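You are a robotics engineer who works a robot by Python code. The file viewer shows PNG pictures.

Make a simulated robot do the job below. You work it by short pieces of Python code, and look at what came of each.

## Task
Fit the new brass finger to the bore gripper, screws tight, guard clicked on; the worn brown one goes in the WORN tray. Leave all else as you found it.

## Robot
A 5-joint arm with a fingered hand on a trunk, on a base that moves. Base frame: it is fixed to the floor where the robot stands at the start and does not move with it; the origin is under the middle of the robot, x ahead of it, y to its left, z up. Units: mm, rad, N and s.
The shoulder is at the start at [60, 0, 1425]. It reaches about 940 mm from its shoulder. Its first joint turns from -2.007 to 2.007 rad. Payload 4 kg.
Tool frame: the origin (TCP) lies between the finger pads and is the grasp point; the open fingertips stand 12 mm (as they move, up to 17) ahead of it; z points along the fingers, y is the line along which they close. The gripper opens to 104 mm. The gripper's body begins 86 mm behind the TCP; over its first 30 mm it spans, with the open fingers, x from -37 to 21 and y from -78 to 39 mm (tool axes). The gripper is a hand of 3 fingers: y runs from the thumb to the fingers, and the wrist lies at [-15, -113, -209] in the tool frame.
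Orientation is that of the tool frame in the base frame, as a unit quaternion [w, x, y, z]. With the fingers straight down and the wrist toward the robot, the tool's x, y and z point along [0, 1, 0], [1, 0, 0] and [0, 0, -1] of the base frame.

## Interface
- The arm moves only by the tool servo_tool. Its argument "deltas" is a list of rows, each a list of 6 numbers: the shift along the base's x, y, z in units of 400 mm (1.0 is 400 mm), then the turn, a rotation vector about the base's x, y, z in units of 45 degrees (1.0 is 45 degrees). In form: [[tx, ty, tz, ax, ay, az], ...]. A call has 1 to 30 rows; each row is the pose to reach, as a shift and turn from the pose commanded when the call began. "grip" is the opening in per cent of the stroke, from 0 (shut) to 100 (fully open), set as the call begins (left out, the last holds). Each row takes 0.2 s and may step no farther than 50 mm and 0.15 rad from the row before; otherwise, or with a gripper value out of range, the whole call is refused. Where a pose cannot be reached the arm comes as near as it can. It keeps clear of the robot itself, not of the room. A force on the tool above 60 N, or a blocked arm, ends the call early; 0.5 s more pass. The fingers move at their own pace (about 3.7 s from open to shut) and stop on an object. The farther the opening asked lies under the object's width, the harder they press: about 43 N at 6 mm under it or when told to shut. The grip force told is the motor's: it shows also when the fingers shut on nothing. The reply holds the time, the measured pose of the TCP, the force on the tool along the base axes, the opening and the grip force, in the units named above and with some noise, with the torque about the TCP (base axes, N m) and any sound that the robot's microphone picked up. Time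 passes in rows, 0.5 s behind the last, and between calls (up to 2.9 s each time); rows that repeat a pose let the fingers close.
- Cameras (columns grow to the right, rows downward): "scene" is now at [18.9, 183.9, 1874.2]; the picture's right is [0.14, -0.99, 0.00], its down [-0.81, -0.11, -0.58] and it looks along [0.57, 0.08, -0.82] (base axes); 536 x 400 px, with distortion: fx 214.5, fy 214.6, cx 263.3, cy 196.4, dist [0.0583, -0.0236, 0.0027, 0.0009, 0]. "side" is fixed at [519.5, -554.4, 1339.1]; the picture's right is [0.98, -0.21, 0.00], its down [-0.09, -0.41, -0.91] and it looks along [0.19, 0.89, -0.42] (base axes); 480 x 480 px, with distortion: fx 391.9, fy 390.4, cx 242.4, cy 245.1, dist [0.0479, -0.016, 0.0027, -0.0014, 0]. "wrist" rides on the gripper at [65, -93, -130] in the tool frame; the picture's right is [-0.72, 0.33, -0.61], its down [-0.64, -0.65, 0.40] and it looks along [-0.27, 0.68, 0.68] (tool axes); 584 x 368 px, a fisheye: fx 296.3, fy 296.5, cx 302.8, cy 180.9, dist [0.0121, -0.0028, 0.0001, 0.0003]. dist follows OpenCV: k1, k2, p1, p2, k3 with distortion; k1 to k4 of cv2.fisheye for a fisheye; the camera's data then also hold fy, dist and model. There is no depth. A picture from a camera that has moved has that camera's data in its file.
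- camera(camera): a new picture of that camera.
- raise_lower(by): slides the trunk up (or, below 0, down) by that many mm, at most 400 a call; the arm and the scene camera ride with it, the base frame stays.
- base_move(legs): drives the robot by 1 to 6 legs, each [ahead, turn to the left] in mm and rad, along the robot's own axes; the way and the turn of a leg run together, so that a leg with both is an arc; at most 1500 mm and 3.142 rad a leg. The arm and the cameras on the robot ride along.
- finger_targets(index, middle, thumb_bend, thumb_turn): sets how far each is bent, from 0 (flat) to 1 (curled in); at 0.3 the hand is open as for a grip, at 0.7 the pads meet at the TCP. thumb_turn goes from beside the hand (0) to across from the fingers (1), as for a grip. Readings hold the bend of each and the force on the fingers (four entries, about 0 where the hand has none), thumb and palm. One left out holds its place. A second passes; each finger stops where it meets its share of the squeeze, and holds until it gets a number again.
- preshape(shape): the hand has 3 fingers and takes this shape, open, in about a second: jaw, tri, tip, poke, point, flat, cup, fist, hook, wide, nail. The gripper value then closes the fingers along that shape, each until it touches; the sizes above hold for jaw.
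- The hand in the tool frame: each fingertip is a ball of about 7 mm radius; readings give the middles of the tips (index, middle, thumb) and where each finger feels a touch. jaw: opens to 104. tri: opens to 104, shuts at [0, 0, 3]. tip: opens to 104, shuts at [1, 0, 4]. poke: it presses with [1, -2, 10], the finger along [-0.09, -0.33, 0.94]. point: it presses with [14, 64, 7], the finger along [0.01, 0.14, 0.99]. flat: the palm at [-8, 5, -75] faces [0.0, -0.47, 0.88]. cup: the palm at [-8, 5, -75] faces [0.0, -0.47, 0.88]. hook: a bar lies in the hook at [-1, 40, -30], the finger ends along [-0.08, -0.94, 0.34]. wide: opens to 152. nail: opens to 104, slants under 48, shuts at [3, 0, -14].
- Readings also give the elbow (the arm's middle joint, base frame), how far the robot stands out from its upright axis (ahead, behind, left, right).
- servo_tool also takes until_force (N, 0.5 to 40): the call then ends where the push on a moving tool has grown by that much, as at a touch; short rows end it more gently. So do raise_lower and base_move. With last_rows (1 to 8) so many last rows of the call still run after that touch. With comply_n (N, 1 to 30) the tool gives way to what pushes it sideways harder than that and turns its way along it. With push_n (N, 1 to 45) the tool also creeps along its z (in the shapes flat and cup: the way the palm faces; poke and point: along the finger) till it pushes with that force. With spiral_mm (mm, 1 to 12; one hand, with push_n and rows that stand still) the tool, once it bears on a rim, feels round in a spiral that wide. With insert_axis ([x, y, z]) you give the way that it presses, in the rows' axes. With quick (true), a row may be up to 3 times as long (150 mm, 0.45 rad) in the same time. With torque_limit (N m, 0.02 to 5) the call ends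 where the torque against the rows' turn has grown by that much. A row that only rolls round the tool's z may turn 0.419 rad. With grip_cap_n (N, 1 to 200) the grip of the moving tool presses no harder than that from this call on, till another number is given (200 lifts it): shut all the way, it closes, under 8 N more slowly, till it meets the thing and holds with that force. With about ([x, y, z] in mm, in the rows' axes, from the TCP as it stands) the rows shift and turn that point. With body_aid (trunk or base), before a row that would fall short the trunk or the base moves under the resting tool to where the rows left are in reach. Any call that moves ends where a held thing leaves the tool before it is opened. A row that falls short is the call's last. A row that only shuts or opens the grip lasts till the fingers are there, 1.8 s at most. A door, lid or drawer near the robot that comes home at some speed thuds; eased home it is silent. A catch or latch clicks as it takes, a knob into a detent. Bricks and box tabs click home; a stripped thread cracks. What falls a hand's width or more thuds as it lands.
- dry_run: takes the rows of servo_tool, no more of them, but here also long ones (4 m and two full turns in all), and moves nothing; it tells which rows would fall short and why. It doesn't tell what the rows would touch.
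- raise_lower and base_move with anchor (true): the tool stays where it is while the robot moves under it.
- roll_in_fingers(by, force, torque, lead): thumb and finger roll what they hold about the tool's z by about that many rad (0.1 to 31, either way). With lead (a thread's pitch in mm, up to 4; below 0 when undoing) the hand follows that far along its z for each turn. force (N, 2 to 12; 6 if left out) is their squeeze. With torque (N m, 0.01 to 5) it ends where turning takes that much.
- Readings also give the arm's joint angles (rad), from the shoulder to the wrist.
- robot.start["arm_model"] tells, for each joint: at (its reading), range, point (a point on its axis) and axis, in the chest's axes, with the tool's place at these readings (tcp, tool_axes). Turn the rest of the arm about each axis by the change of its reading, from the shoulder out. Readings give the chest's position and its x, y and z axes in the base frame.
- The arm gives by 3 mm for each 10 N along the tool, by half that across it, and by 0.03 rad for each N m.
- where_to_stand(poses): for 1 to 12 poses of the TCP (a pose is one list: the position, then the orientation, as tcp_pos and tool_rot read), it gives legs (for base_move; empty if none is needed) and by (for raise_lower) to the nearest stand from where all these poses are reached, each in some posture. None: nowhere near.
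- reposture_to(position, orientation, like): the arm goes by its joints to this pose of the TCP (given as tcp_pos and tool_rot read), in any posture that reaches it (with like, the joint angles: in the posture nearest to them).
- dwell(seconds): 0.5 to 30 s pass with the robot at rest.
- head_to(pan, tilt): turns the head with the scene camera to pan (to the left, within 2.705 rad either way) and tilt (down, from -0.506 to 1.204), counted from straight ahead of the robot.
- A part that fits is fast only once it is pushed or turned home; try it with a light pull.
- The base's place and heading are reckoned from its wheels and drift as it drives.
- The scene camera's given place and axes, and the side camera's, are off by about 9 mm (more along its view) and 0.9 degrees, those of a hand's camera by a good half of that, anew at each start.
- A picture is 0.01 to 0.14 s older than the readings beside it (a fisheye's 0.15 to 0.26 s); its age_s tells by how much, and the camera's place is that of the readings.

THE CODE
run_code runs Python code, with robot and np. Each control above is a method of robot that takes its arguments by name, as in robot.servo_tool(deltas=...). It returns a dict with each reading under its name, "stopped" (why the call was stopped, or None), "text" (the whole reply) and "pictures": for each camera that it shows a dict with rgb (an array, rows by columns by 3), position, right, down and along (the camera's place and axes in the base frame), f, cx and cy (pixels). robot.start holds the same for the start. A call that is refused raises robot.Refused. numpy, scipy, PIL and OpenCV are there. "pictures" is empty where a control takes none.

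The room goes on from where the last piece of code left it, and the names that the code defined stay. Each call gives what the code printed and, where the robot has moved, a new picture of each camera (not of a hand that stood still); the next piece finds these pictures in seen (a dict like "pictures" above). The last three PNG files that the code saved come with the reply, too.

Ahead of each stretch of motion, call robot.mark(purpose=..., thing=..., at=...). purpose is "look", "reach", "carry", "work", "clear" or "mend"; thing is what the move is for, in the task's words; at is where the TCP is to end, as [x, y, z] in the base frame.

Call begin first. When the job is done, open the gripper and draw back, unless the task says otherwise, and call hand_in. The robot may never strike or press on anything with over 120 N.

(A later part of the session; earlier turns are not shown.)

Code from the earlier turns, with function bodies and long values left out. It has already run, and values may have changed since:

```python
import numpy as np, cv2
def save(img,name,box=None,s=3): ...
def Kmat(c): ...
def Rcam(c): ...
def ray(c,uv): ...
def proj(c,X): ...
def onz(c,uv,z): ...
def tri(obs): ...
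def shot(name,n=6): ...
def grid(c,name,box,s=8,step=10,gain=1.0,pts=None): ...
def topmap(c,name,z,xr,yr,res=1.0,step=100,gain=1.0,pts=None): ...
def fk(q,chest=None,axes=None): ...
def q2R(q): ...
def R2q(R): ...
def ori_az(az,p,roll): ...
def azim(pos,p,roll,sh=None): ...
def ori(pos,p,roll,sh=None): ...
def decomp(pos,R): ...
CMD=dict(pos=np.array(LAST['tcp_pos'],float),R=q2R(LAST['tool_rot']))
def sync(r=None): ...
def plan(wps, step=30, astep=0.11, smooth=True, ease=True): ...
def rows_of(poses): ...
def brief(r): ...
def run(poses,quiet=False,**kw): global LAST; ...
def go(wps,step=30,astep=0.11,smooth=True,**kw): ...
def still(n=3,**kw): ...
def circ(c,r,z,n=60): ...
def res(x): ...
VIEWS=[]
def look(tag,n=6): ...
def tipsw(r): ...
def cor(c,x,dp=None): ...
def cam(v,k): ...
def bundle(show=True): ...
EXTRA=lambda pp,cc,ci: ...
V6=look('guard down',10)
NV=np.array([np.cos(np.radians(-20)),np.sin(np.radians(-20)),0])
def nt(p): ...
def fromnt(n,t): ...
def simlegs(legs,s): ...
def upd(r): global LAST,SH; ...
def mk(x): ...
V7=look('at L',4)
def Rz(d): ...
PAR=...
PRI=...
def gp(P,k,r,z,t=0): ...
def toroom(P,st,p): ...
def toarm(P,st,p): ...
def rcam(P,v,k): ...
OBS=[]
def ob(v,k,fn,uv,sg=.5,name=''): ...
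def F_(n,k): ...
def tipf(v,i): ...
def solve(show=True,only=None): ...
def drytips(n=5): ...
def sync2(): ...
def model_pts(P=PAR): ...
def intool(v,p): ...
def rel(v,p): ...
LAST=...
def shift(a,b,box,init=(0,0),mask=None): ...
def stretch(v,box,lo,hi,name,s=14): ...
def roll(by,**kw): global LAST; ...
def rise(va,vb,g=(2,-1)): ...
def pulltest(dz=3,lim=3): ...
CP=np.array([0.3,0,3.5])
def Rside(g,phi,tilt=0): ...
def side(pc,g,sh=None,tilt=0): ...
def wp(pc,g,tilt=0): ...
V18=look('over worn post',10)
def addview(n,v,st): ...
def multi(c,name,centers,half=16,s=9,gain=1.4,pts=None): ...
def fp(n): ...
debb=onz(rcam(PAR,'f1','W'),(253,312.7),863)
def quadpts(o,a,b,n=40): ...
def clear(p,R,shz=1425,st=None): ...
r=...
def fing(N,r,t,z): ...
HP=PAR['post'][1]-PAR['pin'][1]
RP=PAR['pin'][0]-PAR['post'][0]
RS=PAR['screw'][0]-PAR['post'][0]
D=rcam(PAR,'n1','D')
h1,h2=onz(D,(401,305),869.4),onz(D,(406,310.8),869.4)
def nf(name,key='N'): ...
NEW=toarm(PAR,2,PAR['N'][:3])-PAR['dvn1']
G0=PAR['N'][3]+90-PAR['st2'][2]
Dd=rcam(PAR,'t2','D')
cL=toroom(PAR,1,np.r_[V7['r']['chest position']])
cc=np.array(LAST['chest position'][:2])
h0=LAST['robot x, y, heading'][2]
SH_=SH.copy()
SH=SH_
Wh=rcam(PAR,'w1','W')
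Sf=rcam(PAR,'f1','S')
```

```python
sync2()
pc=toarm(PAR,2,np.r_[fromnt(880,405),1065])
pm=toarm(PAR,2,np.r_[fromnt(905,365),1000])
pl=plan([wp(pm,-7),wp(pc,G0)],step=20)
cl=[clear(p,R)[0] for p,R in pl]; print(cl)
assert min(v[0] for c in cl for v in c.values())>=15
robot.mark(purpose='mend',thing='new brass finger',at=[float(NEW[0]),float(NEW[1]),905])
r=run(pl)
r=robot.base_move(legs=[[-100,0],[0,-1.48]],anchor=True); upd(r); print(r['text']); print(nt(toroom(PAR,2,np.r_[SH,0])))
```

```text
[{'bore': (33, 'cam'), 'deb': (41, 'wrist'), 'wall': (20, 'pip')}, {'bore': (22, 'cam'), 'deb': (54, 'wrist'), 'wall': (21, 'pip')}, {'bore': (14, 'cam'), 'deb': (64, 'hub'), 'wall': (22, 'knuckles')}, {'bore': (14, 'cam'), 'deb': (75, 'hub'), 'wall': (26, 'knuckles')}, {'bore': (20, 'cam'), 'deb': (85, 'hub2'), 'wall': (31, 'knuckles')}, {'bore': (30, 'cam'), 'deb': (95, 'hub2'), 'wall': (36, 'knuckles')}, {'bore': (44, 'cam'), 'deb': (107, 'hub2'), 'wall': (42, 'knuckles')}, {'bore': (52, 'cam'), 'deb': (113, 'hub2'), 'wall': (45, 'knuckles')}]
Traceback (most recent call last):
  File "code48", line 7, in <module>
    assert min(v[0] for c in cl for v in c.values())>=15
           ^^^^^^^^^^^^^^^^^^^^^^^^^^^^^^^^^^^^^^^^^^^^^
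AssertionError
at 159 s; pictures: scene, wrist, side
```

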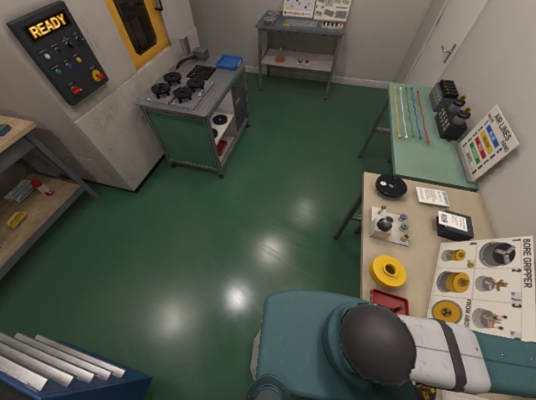

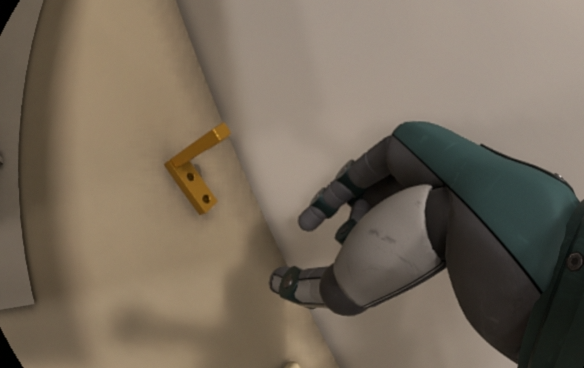

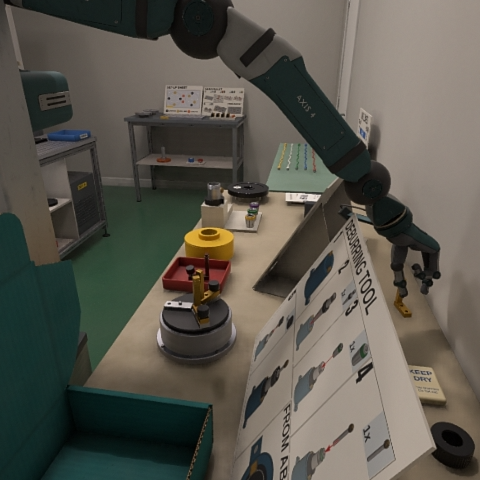

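```python
pm=toarm(PAR,2,np.r_[fromnt(908,347),1005])
pl=plan([wp(pm,-9),wp(pc,G0)],step=20)
cl=[clear(p,R)[0] for p,R in pl]; print(min(v[0] for c in cl for v in c.values()))
assert min(v[0] for c in cl for v in c.values())>=15
robot.mark(purpose='mend',thing='new brass finger',at=[float(v) for v in pl[-1][0]])
r=run(pl)
r=robot.base_move(legs=[[-100,0],[0,-1.48]],anchor=True); upd(r); print(r['text']); print(nt(toroom(PAR,2,np.r_[SH,0])))
```

```text
19
t 161.2 stop None tcp [953.8, 34.4, 1067.4] az,p,roll [-12.2  52.7  -3.9] F [0.3, 0.1, -0.6] T [-0.02, -0.01, 0.0] w 26.2 gf 0.0
   bend [0.57, 0.93, 0.6, 1.0] ff [0.0, 0.0, 0.1, 0.0, 0.0, 0.0] tips [[0.5, 21.8, 5.2], [-7.7, -4.2, -47.6], [-0.7, -22.6, 3.1]]
    {"joints allow a turn about the tool's z of": [0.0, 0.0]}
time_s: 162.2
tcp_pos: [953.3, 34.7, 1067.1]
tool_rot: [0.01, 0.761, 0.649, -0.01]
wrist_force: [0.6, 0.1, 0.0]
torque: [0.01, -0.02, -0.01]
width: 26.2
grip_force: 0.1
shape: tip
bend: [0.57, 0.93, 0.6, 1.0]
finger forces: [0.0, 0.1, 0.0, 0.1, 0.0, 0.1]
fingertips: [[0.5, 21.8, 5.2], [-7.7, -4.2, -47.6], [-0.7, -22.6, 3.1]]
joint angles: [1.508, 1.189, 0.0, 1.229, 0.0, 0.075, -0.045]
elbow: [579.0, 91.7, 1515.5]
trunk travel left (down, up): [-938.0, 52.0]
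robot x, y, heading: [241.7, 101.6, 1.31]
stands out: [286.0, 286.0, 326.0, 749.0]
chest position: [243.8, 100.0, 1424.9]
chest axes: [[0.2554, 0.9668, -0.0004], [-0.9668, 0.2554, 0.0002], [0.0003, 0.0004, 1.0]]
head pan, tilt: [0.138, 0.956]
cut short: leg 1
[191.51 247.51   0.  ]
at 162 s; pictures: scene, wrist, side
```

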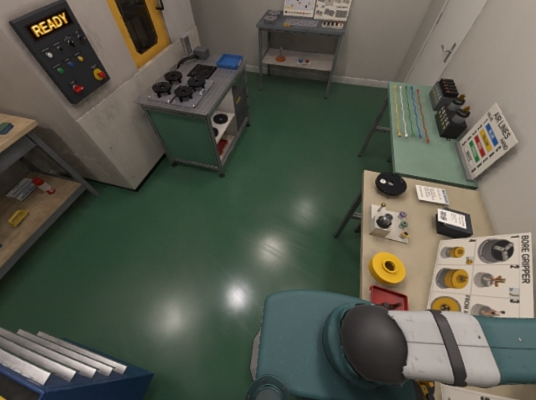

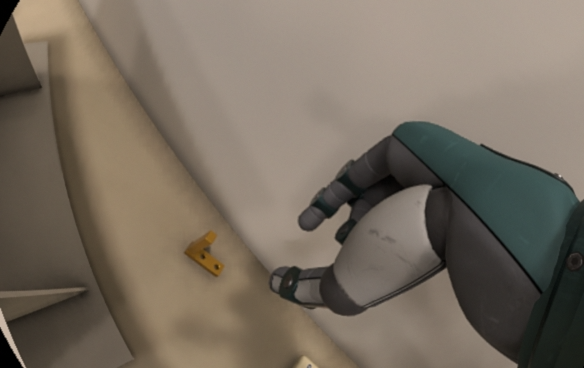

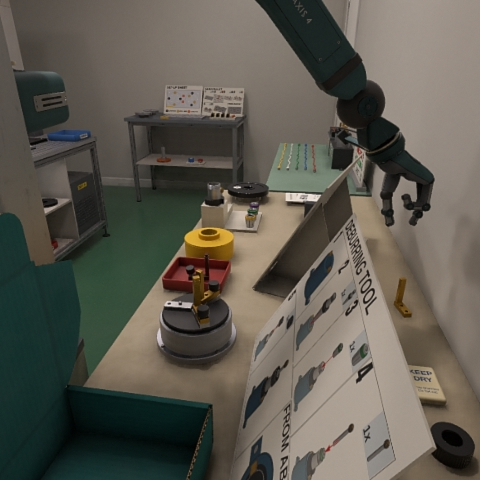

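```python
V27=look('high over new',8); addview('n2',V27,2)
sync2()
pt=toarm(PAR,2,np.r_[fromnt(790,345),1150])
pl=plan([(pt,90,0)],step=22,astep=.1)
cl=[clear(p,R)[0] for p,R in pl]; print(min(v[0] for c in cl for v in c.values()),robot.dry_run(deltas=rows_of(pl))['text'][:60])
assert min(v[0] for c in cl for v in c.values())>=15
robot.mark(purpose='mend',thing='new brass finger',at=[float(v) for v in pt])
r=run(pl)
r=robot.base_move(legs=[[-95,0],[0,-1.2]],anchor=True); upd(r); print(r['text']); print(nt(toroom(PAR,2,np.r_[SH,0])))
```

```text
48 every row is in reach
fingertips at the last pose, as now be
t 164.4 stop None tcp [848.5, 15.5, 1150.3] az,p,roll [-15.   90.    0.1] F [0.9, -0.2, -0.1] T [-0.02, -0.01, -0.02] w 26.2 gf 0.1
   bend [0.57, 0.93, 0.6, 1.0] ff [0.0, 0.0, 0.0, 0.0, 0.1, 0.1] tips [[0.5, 21.8, 5.2], [-7.7, -4.2, -47.6], [-0.7, -22.6, 3.1]]
    {"joints allow a turn about the tool's z of": [0.0, 0.0]}
time_s: 166.8
tcp_pos: [848.0, 16.3, 1149.5]
tool_rot: [-0.252, 0.753, 0.577, -0.193]
wrist_force: [-0.2, -1.1, 0.0]
torque: [0.01, 0.03, 0.02]
width: 26.2
grip_force: 0.0
shape: tip
bend: [0.57, 0.93, 0.6, 1.0]
finger forces: [0.0, 0.0, 0.0, 0.0, 0.1, 0.1]
fingertips: [[0.5, 21.8, 5.2], [-7.7, -4.2, -47.6], [-0.7, -22.6, 3.1]]
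joint angles: [1.552, 1.115, 0.0, 1.012, 0.0, 1.014, 0.023]
elbow: [569.7, 67.6, 1543.1]
trunk travel left (down, up): [-938.0, 52.0]
robot x, y, heading: [241.5, 87.2, 1.309]
stands out: [286.0, 286.0, 326.0, 693.0]
chest position: [240.7, 86.6, 1424.0]
chest axes: [[0.2555, 0.9668, 0.0], [-0.9668, 0.2555, 0.0002], [0.0001, -0.0001, 1.0]]
head pan, tilt: [0.138, 0.956]
stops so far: 1
stopped in leg 1: the robot was blocked (the scanner: something stands in the base's way); the commanded pose is now the measured one
[193.86 233.96   0.  ]
at 167 s; pictures: scene, wrist, side
```

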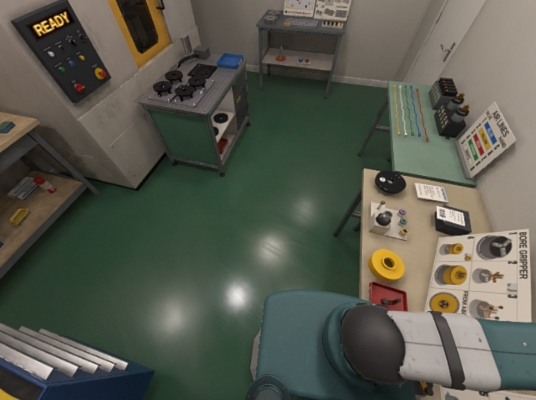

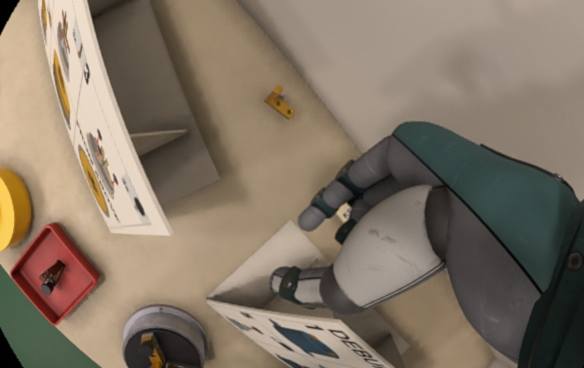

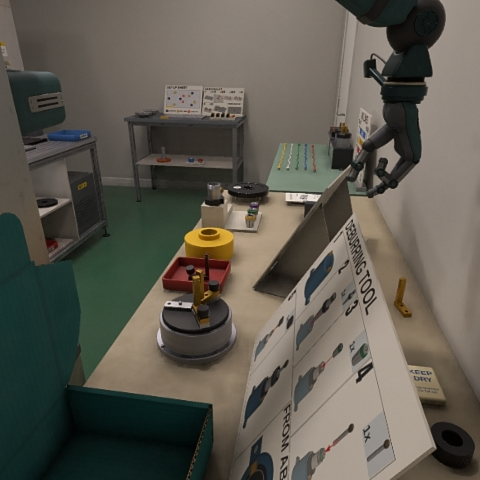

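```python
V28=look('blocked',8); addview('b1',V28,2)
cR=toroom(PAR,2,np.r_[LAST['chest position'][:2],0]); print(nt(cR),cR)
ring=circ(cR,300,100,72)
for v,nm in ((VIEWS[0],'a.png'),(V6,'b.png')):
    c=cam(v,'S'); grid(c,nm,(250,220,500,380),4,step=20,gain=2.0,pts=proj(c,ring))
c=rcam(PAR,'t2','W'); grid(c,'c.png',(250,220,520,368),4,step=20,gain=2.0,pts=proj(c,ring))
```

```text
[202.24 174.55   0.  ] [249.74  94.85   0.  ]
at 167 s; pictures: a.png, b.png, c.png
```

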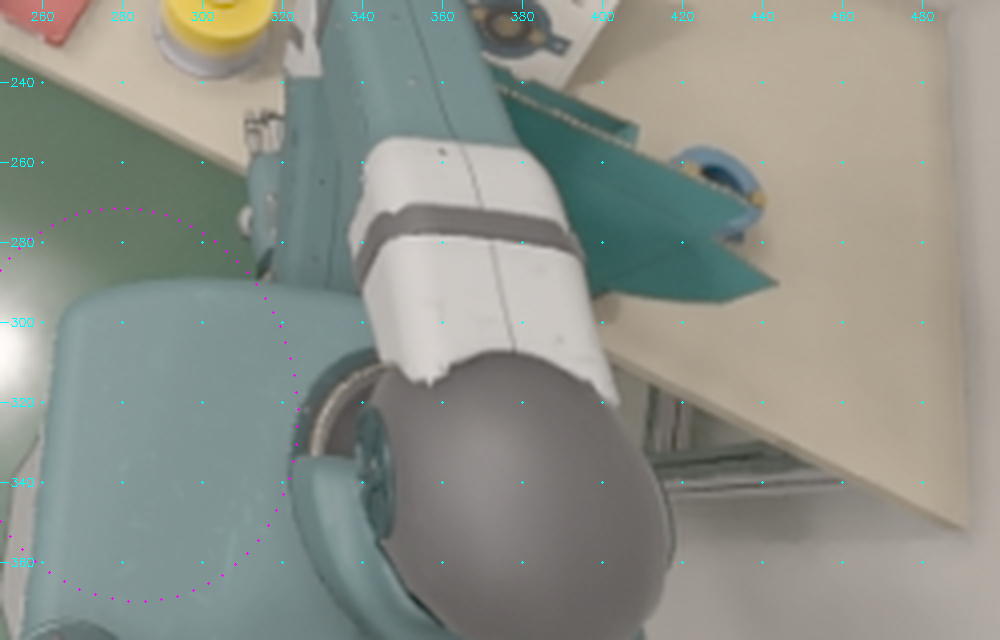

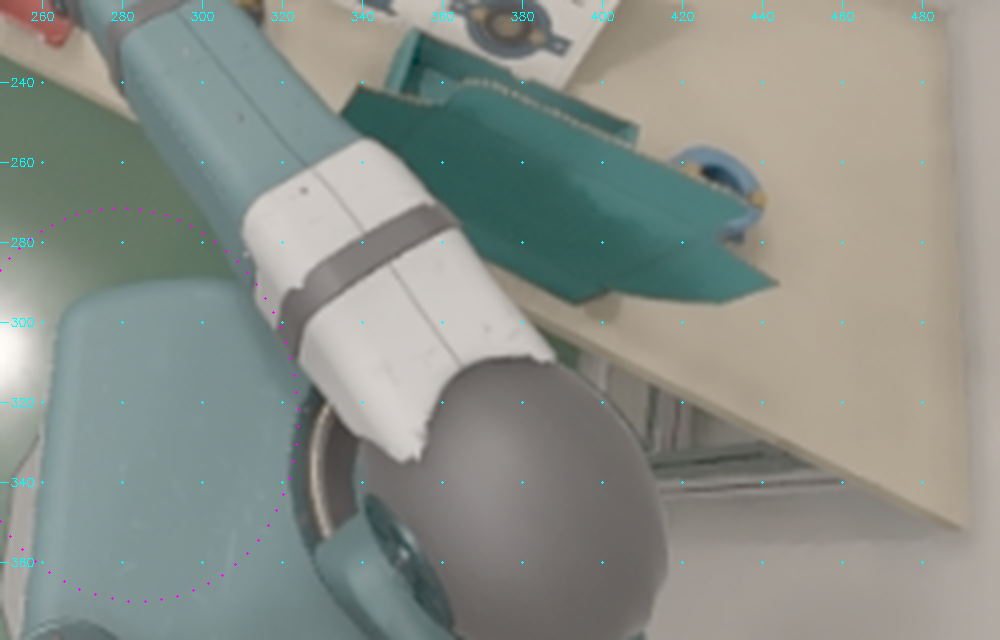

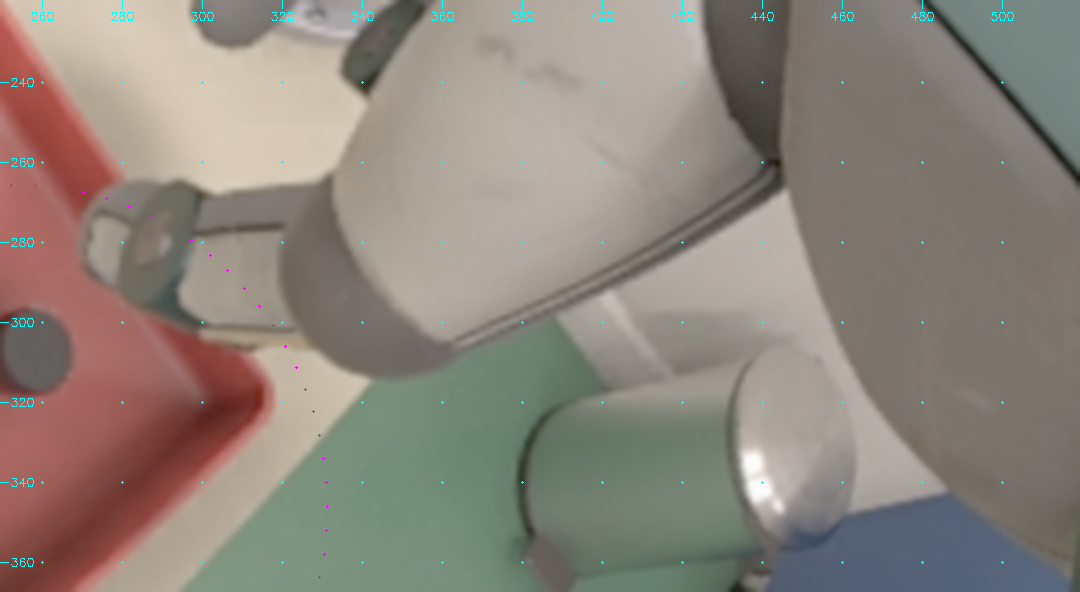

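```python
SH_=SH.copy(); cc=np.array(LAST['chest position'][:2]); h0=LAST['robot x, y, heading'][2]
for d,a in ((0,-1.6),(40,-1.3),(60,-1.3),(80,-1.3),(50,-1.6),(80,-1.6),(100,-1.6),(80,-1.9)):
    x,y,h=simlegs([[d,a]],[cc[0],cc[1],h0]); SH=np.array([x,y])+60*np.array([np.cos(h),np.sin(h)])
    o=[]
    for z in (901,940,980):
        p,R,phi=side(np.r_[NEW[:2],z],G0); o.append(clear(p,R,1425))
    print(d,a,nt(toroom(PAR,2,[x,y,0]))[:2],nt(toroom(PAR,2,np.r_[SH,0]))[:2],round(phi,1),o[0],o[1][0]['bore'],o[2][0]['bore'])
SH=SH_
W=rcam(PAR,'b1','W'); N=PAR['N']
pts=proj(W,[PAR['p_cardt'],PAR['p_cardc'],PAR['p_debt'],debb,fing(N,0,0,0),fing(N,RP,0,-HP),fing(N,RS,0,-HP)]); print(pts)
multi(W,'a.png',[tuple(p) for p in pts[[0,1,2,3,5]]],half=20,s=7,pts=pts)
grid(V28['D'],'b.png',(0,0,160,400),3,step=20,gain=1.6)
```

```text
0 -1.6 [202.24 174.55] [261.89 180.99] 4.5 ({'bore': (13, 'fore'), 'deb': (54, 'fore'), 'wall': (11, 'knuckles')}, 659) (31, 'cam') (18, 'cam')
40 -1.3 [220.53 206.99] [275.62 230.77] 1.9 ({'bore': (10, 'fore'), 'deb': (67, 'fore'), 'wall': (12, 'knuckles')}, 634) (29, 'cam') (14, 'cam')
60 -1.3 [229.67 223.21] [284.76 246.99] 1.1 ({'bore': (10, 'fore'), 'deb': (72, 'fore'), 'wall': (12, 'knuckles')}, 623) (29, 'cam') (13, 'cam')
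80 -1.3 [238.82 239.44] [293.91 263.21] 0.2 ({'bore': (10, 'fore'), 'deb': (76, 'fore'), 'wall': (12, 'knuckles')}, 612) (28, 'cam') (12, 'cam')
50 -1.6 [229.85 209.88] [289.5  216.31] 3.0 ({'bore': (14, 'fore'), 'deb': (64, 'fore'), 'wall': (11, 'knuckles')}, 627) (30, 'cam') (15, 'cam')
80 -1.6 [246.41 231.07] [306.07 237.51] 2.0 ({'bore': (15, 'fore'), 'deb': (70, 'fore'), 'wall': (12, 'knuckles')}, 608) (29, 'cam') (14, 'cam')
100 -1.6 [257.45 245.21] [317.11 251.64] 1.3 ({'bore': (15, 'fore'), 'deb': (73, 'fore'), 'wall': (12, 'knuckles')}, 595) (29, 'cam') (13, 'cam')
80 -1.9 [252.01 221.61] [310.9  210.13] 3.8 ({'bore': (18, 'fore'), 'deb': (62, 'fore'), 'wall': (11, 'knuckles')}, 611) (30, 'cam') (17, 'cam')
[[168.08 243.59]
 [112.64 235.17]
 [336.67 327.71]
 [205.07 300.53]
 [277.8   90.71]
 [277.87 105.05]
 [288.54 113.15]]
at 167 s; pictures: a.png, b.png
```

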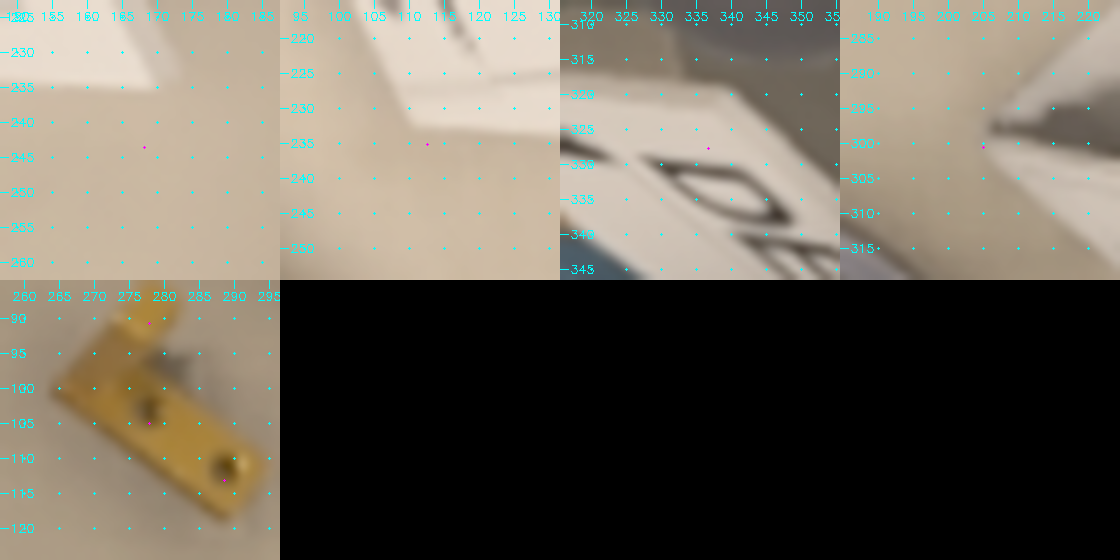

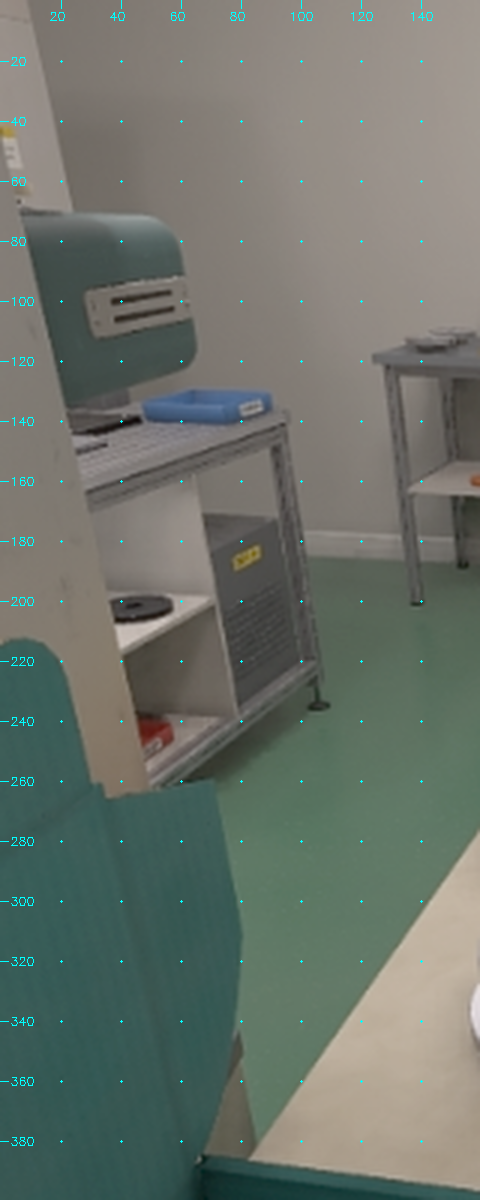

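```python
ob('b1','W',fp('cardt'),(169.8,235.3),.7,'cardt'); ob('b1','W',fp('cardc'),(110.5,232.6),.7,'cardc'); ob('b1','W',fp('debt'),(338.5,321.5),1.5,'debt')
ob('b1','W',nf('pin'),(277.9,103),.5,'Npin'); ob('b1','W',nf('scr'),(288.8,111.3),.5,'Nscr')
robot.mark(purpose='mend',thing='new brass finger',at=[float(v) for v in pt])
r=robot.base_move(legs=[[0,-1.6],[45,0]],anchor=True); upd(r); print(r['text']); print(nt(toroom(PAR,2,np.r_[SH,0])))
V29=look('facing table',8); PAR['st3']=PAR['st2'].copy(); PRI['st3']=(PAR['st2'].copy(),[20,20,2]); addview('c1',V29,3)
W=rcam(PAR,'c1','W'); N=PAR['N']
pts=proj(W,[PAR['p_cardt'],PAR['p_cardc'],PAR['p_debt'],debb,fing(N,0,0,0),fing(N,RP,0,-HP),fing(N,RS,0,-HP)]); print(pts)
multi(W,'a.png',[tuple(p) for p in pts[[0,1,2,5]]],half=30,s=6,pts=pts)
```

```text
time_s: 181.2
tcp_pos: [852.5, 43.7, 1150.0]
tool_rot: [-0.246, 0.739, 0.595, -0.198]
wrist_force: [0.8, -0.2, -0.4]
torque: [-0.02, 0.03, 0.01]
width: 26.2
grip_force: 0.0
shape: tip
bend: [0.57, 0.93, 0.6, 1.0]
finger forces: [0.0, 0.1, 0.0, 0.0, 0.0, 0.0]
fingertips: [[0.5, 21.8, 5.2], [-7.7, -4.2, -47.6], [-0.7, -22.6, 3.1]]
joint angles: [-0.188, 0.838, 0.0, 1.571, 0.0, 0.73, 0.145]
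elbow: [617.5, 41.3, 1627.6]
trunk travel left (down, up): [-938.0, 52.0]
robot x, y, heading: [279.7, 77.0, -0.26]
stands out: [646.0, 286.0, 326.0, 326.0]
chest position: [284.2, 74.4, 1426.4]
chest axes: [[0.9668, -0.2554, -0.0007], [0.2554, 0.9668, -0.0003], [0.0007, 0.0001, 1.0]]
head pan, tilt: [0.138, 0.956]
stops so far: 1
[306.48 188.57   0.  ]
[[204.25 261.7 ]
 [124.5  239.72]
 [357.03 341.48]
 [214.47 307.49]
 [298.53 105.19]
 [295.74 118.09]
 [305.8  126.59]]
at 181 s; pictures: scene, wrist, side, a.png
```

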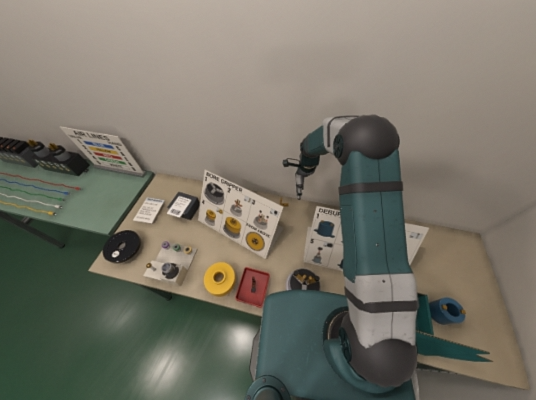

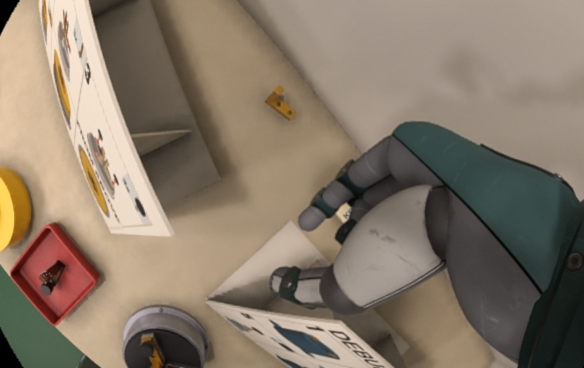

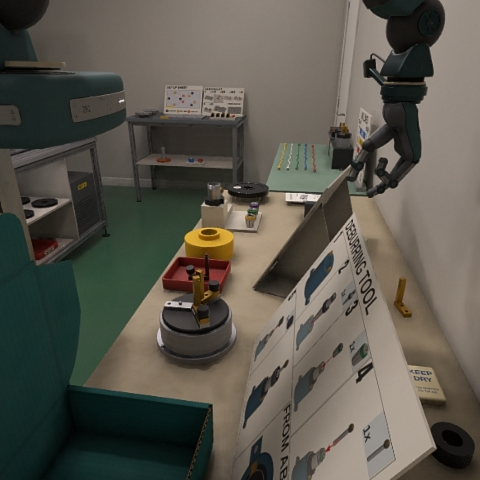

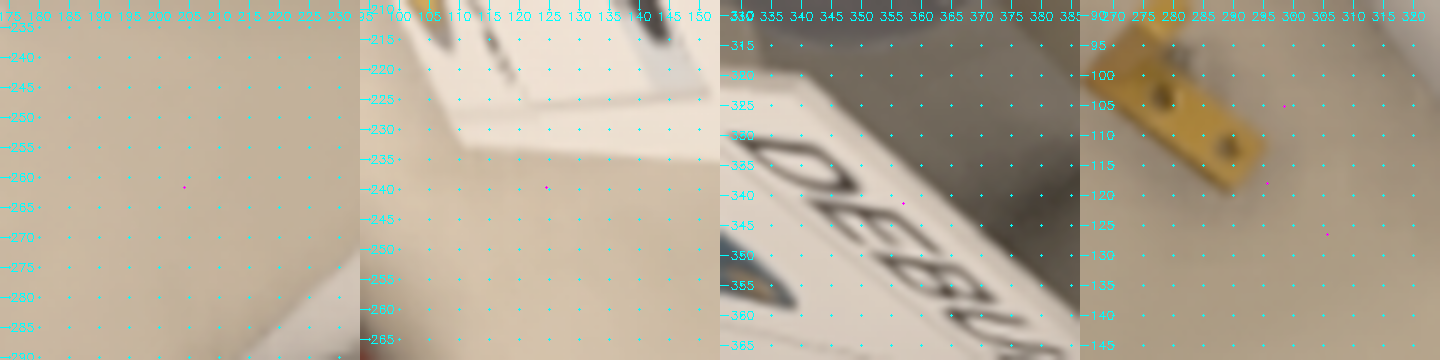

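```python
a,b=V28['W']['rgb'],V29['W']['rgb']
def track(a,b,uv,h=7,init=(0,0)):
    u,v=int(round(uv[0])),int(round(uv[1])); return np.array(uv)+shift(a,b,(u-h,v-h,u+h+1,v+h+1),init)
for fn,uv,sg,n in [(fp('cardt'),(169.8,235.3),.7,'cardt'),(fp('cardc'),(110.5,232.6),.7,'cardc'),(fp('debt'),(338.5,321.5),1.5,'debt'),(nf('pin'),(277.9,103),.5,'Npin'),(nf('scr'),(288.8,111.3),.5,'Nscr')]:
    q=track(a,b,uv,init=(.5,.6)); print(n,q); ob('c1','W',fn,q,sg,n)
PAR['st3']=np.array([6,10,0.1]); PRI['st3']=(0,[30,30,3]); PRI['dvb1']=(0,[3,3,1.3])
s=solve(show=False,only=['N','st2','st3','dvn1','dvf1','dvb1','dvc1','p_cardt','p_debt','p_cardc'])
for k in ['N','st2','st3','dvb1','dvc1','p_cardt','p_debt']: print(k,PAR[k])
B1=quadpts(PAR['p_cardt'],PAR['p_cardc']-PAR['p_cardt'],np.array([.6,.8,0])*420)
B2=quadpts(PAR['p_debt'],debb-PAR['p_debt'],PAR['p_debr']-PAR['p_debt'])
ST=3; sync2()
NEW=toarm(PAR,3,PAR['N'][:3]); G0=PAR['N'][3]+90-PAR['st3'][2]; print(NEW,G0,nt(toroom(PAR,3,np.r_[SH,0])))
def A3(n,t,z): return toarm(PAR,ST,np.r_[fromnt(n,t),z])
pl=plan([wp(A3(890,405,1075),G0-3),wp(A3(905,405,990),G0-3),wp(np.r_[NEW[:2],946]-NV*3,G0)],step=20,astep=.1)
for p,R in pl: print(nt(toroom(PAR,3,p)),clear(p,R))
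for dg in (0,-10,-22): 
    p,R,phi=side(np.r_[NEW[:2],899],G0+dg); print(dg,phi,clear(p,R))
```

```text
cardt [171.   236.09]
cardc [110.6  232.87]
debt [339.44 322.61]
Npin [278.18 103.47]
Nscr [289.68 112.03]
N [1004.06   92.04  927.38  -96.46]
st2 [ 9.21 23.69  2.81]
st3 [4.6  8.01 0.33]
dvb1 [-2.99 -1.36 -0.08]
dvc1 [ 0.01  0.01 -0.41]
p_cardt [ 826.02  122.28 1125.86]
p_debt [ 813.97  -16.   1125.31]
[999.57  81.53 927.38] -6.794514807045806 [303.42 180.46   0.  ]
[ 793.45  347.45 1145.75] ({'bore': (92, 'pip'), 'deb': (93, 'pip'), 'wall': (96, 'knuckles')}, 540)
[ 807.71  355.84 1135.83] ({'bore': (89, 'thumb'), 'deb': (102, 'thumb'), 'wall': (86, 'knuckles')}, 536)
[ 821.96  364.22 1125.9 ] ({'bore': (86, 'thumb'), 'deb': (104, 'thumb'), 'wall': (76, 'knuckles')}, 532)
[ 836.22  372.61 1115.98] ({'bore': (86, 'thumb'), 'deb': (109, 'thumb'), 'wall': (66, 'knuckles')}, 529)
[ 850.22  380.77 1105.52] ({'bore': (88, 'thumb'), 'deb': (115, 'thumb'), 'wall': (57, 'knuckles')}, 527)
[ 863.96  388.68 1094.57] ({'bore': (92, 'thumb'), 'deb': (121, 'hub2'), 'wall': (48, 'knuckles')}, 527)
[ 876.76  395.78 1082.05] ({'bore': (87, 'cam'), 'deb': (112, 'hub2'), 'wall': (40, 'knuckles')}, 529)
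[ 887.18  400.97 1066.79] ({'bore': (68, 'cam'), 'deb': (103, 'hub2'), 'wall': (33, 'knuckles')}, 534)
[ 894.48  403.79 1049.23] ({'bore': (51, 'cam'), 'deb': (94, 'hub2'), 'wall': (28, 'knuckles')}, 542)
[ 898.6   404.34 1030.43] ({'bore': (36, 'cam'), 'deb': (87, 'hub'), 'wall': (24, 'knuckles')}, 551)
[ 901.78  405.49 1011.44] ({'bore': (25, 'cam'), 'deb': (80, 'hub'), 'wall': (21, 'knuckles')}, 561)
[904.6  408.78 992.67] ({'bore': (18, 'cam'), 'deb': (73, 'wrist'), 'wall': (18, 'knuckles')}, 572)
[906.77 415.44 974.74] ({'bore': (17, 'cam'), 'deb': (69, 'wrist'), 'wall': (16, 'knuckles')}, 583)
[908.4  424.53 957.82] ({'bore': (21, 'cam'), 'deb': (70, 'wrist'), 'wall': (14, 'knuckles')}, 595)
[909.17 429.27 949.46] ({'bore': (25, 'cam'), 'deb': (71, 'wrist'), 'wall': (13, 'knuckles')}, 601)
0 5.260399517223679 ({'bore': (19, 'fore'), 'deb': (52, 'fore'), 'wall': (10, 'knuckles')}, 626)
-10 12.771793864819514 ({'bore': (18, 'fore'), 'deb': (43, 'fore'), 'wall': (11, 'knuckles')}, 621)
-22 23.36930083538929 ({'bore': (15, 'fore'), 'deb': (31, 'fore'), 'wall': (15, 'pip')}, 612)
at 181 s; pictures: scene, wrist, side
```

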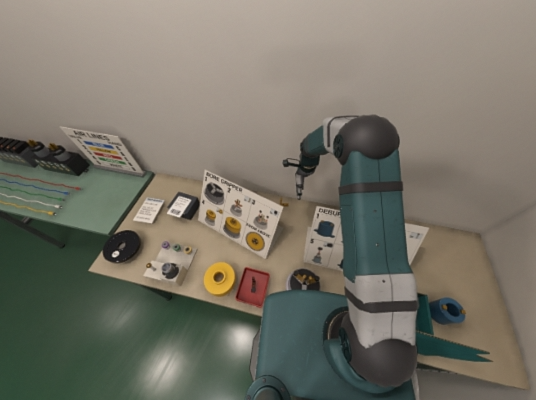

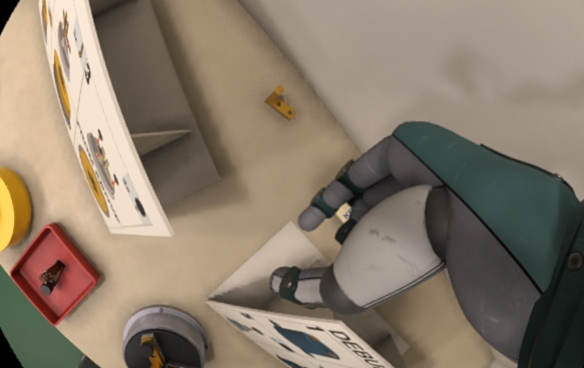

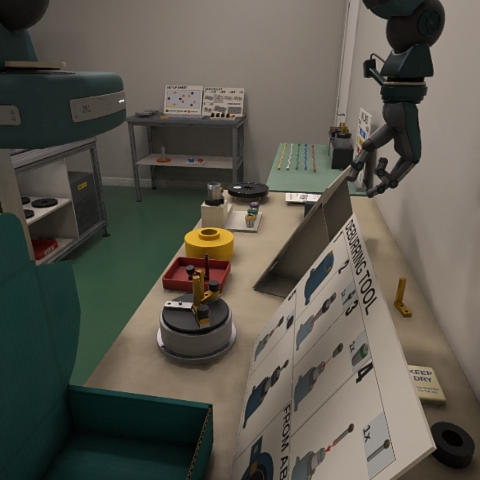

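```python
W=rcam(PAR,'c1','W'); W2=rcam(PAR,'n2','W'); D=rcam(PAR,'c1','D')
fb=onz(W,(187,130),865); print(nt(fb),nt(onz(W2,(87,291),865)))
ft,e=tri([(W,(128,145)),(D,(322,203))]); print(nt(ft),e)
B1=np.r_[B1,np.linspace(fb,ft,30)]
print(clear(*side(np.r_[NEW[:2],899],G0)[:2]))
cl=[clear(p,R)[0] for p,R in pl]; assert min(v[0] for c in cl for v in c.values())>=12
robot.mark(purpose='reach',thing='new brass finger',at=[float(NEW[0]),float(NEW[1]),903])
r=run(pl[:10],quiet=True)
if not r['stopped']: r=run(pl[10:]+pl[-1:],until_force=3)
V30=look('over new 2',10); addview('n3',V30,3)
W=rcam(PAR,'n3','W'); N=PAR['N']
names=['top','pin','scr','heelb','toeb','toet','toet2']
pts=proj(W,[nf(n)(PAR) for n in names]); print(pts)
grid(W,'a.png',(215,190,335,325),8,gain=1.5,pts=pts)
D=rcam(PAR,'n3','D')
grid(D,'b.png',(370,230,450,330),10,gain=1.5,pts=proj(D,toroom(PAR,3,tipsw(r))))
```

```text
[785.1  474.19 865.  ] [787.42 469.86 865.  ]
[ 737.88  470.8  1069.53] [3.7, 3.7]
({'bore': (19, 'fore'), 'deb': (52, 'fore'), 'wall': (10, 'knuckles')}, 626)
t 187.6 stop None tcp [994.5, 81.3, 950.3] az,p,roll [ 0.1 52.9  9. ] F [0.2, 0.5, 0.5] T [-0.01, 0.01, 0.03] w 26.2 gf 0.1
   bend [0.57, 0.93, 0.6, 1.0] ff [0.1, 0.0, 0.0, 0.1, 0.1, 0.0] tips [[0.5, 21.8, 5.2], [-7.7, -4.2, -47.6], [-0.7, -22.6, 3.1]]
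    {"joints allow a turn about the tool's z of": [0.0, 0.0], 'stops so far': 1}
[[281.88 252.37]
 [263.05 281.2 ]
 [283.25 293.62]
 [234.84 278.65]
 [282.17 307.45]
 [287.12 306.26]
 [293.81 289.86]]
at 188 s; pictures: scene, wrist, side, a.png, b.png
```

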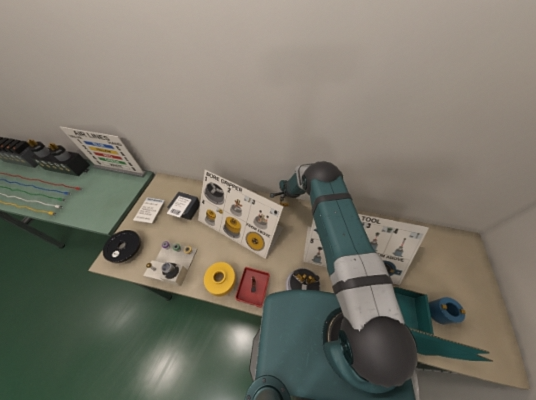

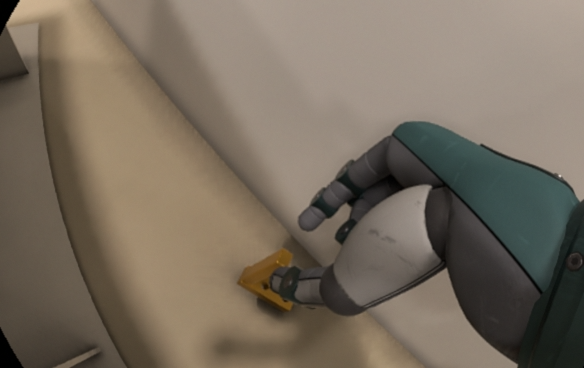

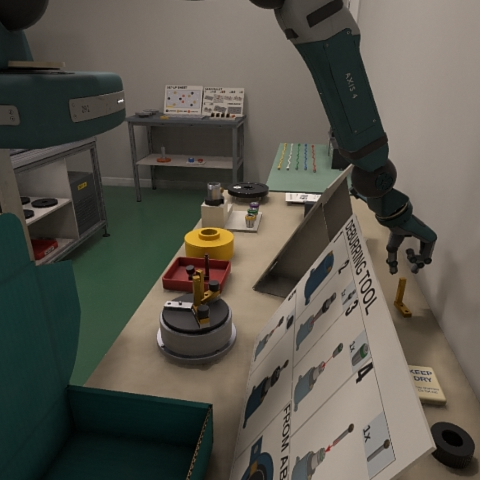

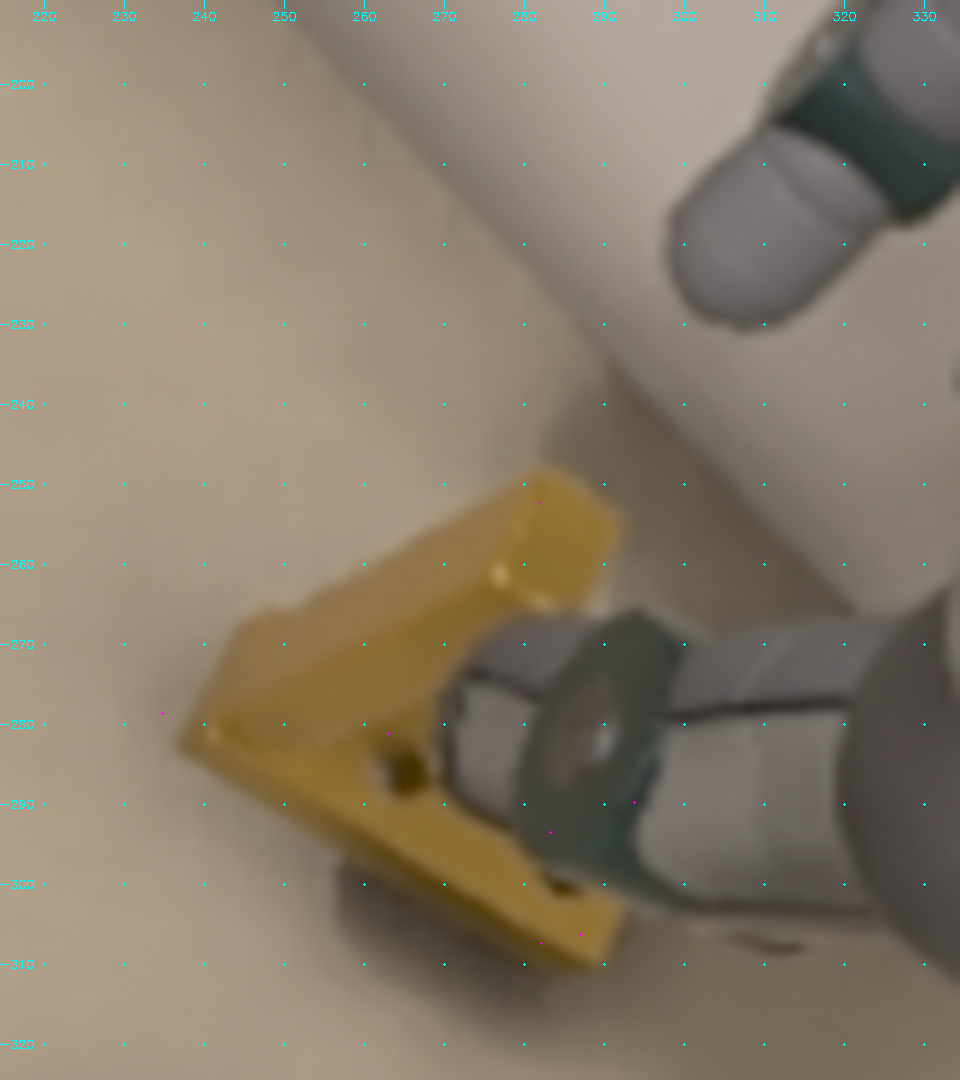

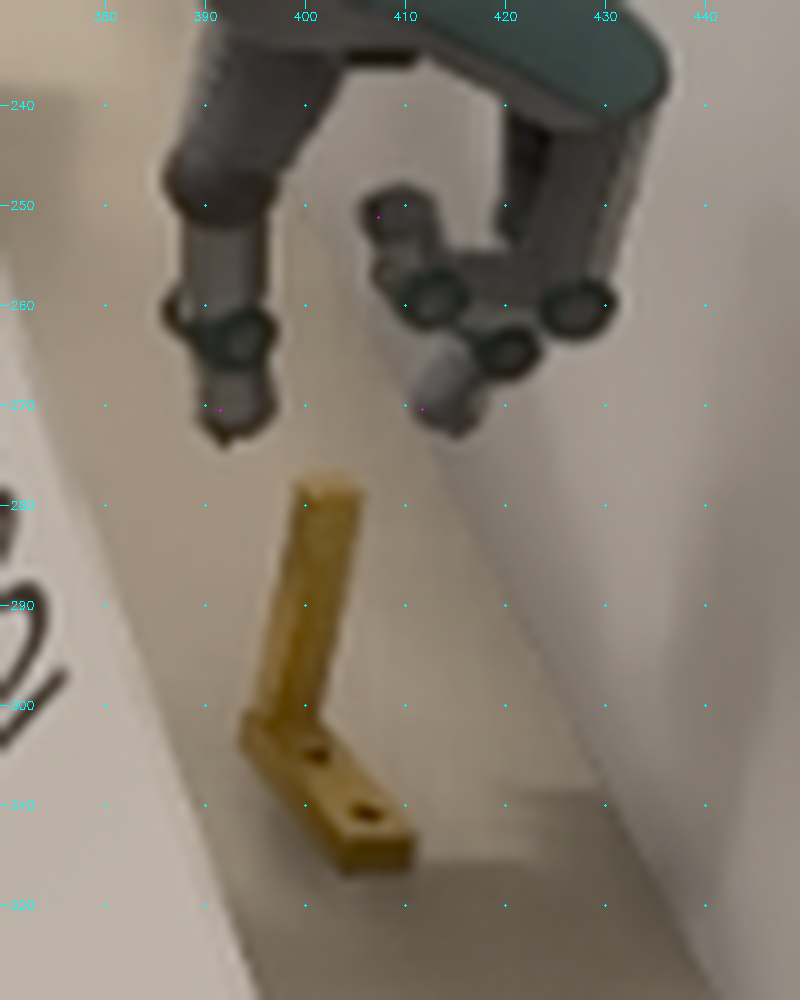

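```python
for n,uv,sg in [('top',(284.3,257.3),.7),('pin',(264.7,285.8),.5),('heelb',(236.3,282.8),.7),('toeb',(283.5,311.8),1),('toet',(289.2,310.7),.8)]: ob('n3','W',nf(n),uv,sg,'N'+n)
ob('n3','D',nf('top'),(402.4,278),.5,'Ntop'); ob('n3','D',tipf('n3',0),(414,269),.7,'tip0'); ob('n3','D',tipf('n3',2),(393,269.7),.7,'tip2')
PRI['dvn3']=(0,[3,3,1.3])
s=solve(show=False,only=['N','st3','dvn3','dvc1','dvn1']); print(PAR['N'],PAR['st3'],PAR['dvn3'])
for v,k,fn,uv,sg,name in OBS:
    if v=='n3': print(name,k,proj(rcam(PAR,v,k),fn(PAR))-uv)
# reference grasp
for z in (970,972,974): print('worn axis in tool',z,intool('w2',gp(PAR,0,PAR['post'][0],z)))
print('new top rel',rel('n3',PAR['N'][:3]),'tool',intool('n3',PAR['N'][:3]))
print('cmd',CMD['pos'],'read',LAST['tcp_pos'])
```

```text
[1004.16   91.99  927.63  -96.62] [5.05 8.23 0.35] [ 2.65  1.99 -0.13]
Ntop W [-0.26  0.51]
Npin W [-0.01 -0.19]
Nheelb W [0.06 0.24]
Ntoeb W [ 0.26 -0.11]
Ntoet W [-0.43 -0.08]
Ntop D [0.18 0.06]
tip0 D [-1.22  0.45]
tip2 D [-1.05  0.28]
worn axis in tool 970 [0.61 0.83 4.39]
worn axis in tool 972 [1.31 0.83 2.52]
worn axis in tool 974 [2.01 0.82 0.65]
new top rel [  2.07  -2.19 -22.55] tool [-4.04  2.42 22.25]
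cmd [996.67  81.94 949.46] read [994.5, 81.3, 950.3]
at 188 s; pictures: none, as the robot has not moved
```

```python
REF=np.array([0.95,0.8,3.5])
d=rel('n3',PAR['N'][:3])+[0,0,-28.5]-CMD['R']@REF; print(d)
pc=CMD['pos']+CMD['R']@CP+d; G0=PAR['N'][3]+90-PAR['st3'][2]
pl=plan([wp(pc+[0,0,36],G0),wp(pc,G0)],step=6,smooth=False)
r=run(pl+pl[-1:],until_force=3,grip=23)
V31=look('at new',10); addview('n4',V31,3); PAR['dvn4']=PAR['dvn3'].copy(); PRI['dvn4']=(PAR['dvn3'].copy(),1.5)
W=rcam(PAR,'n4','W')
pts=proj(W,[nf(n)(PAR) for n in names]); print(pts)
grid(W,'a.png',(235,190,355,315),8,gain=1.5,pts=pts)
D=rcam(PAR,'n4','D')
grid(D,'b.png',(370,240,450,330),10,gain=1.5,pts=proj(D,toroom(PAR,3,tipsw(r)+PAR['dvn4'])))
```

```text
[  1.13  -3.36 -47.65]
t 190.1 stop None tcp [997.8, 79.2, 902.8] az,p,roll [-0.  52.8  8.9] F [0.7, -0.5, -0.3] T [0.03, 0.0, -0.02] w 22.0 gf 0.1
   bend [0.61, 0.93, 0.61, 1.0] ff [0.0, 0.0, 0.0, 0.0, 0.1, 0.0] tips [[-0.2, 18.0, 4.1], [-8.9, -3.6, -46.4], [0.6, -19.5, 2.6]]
    {"joints allow a turn about the tool's z of": [0.0, 0.0], 'stops so far': 1}
[[324.46 233.96]
 [291.35 273.61]
 [314.54 288.25]
 [257.44 270.94]
 [312.41 304.86]
 [319.3  303.18]
 [326.03 283.72]]
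at 190 s; pictures: scene, wrist, side, a.png, b.png
```

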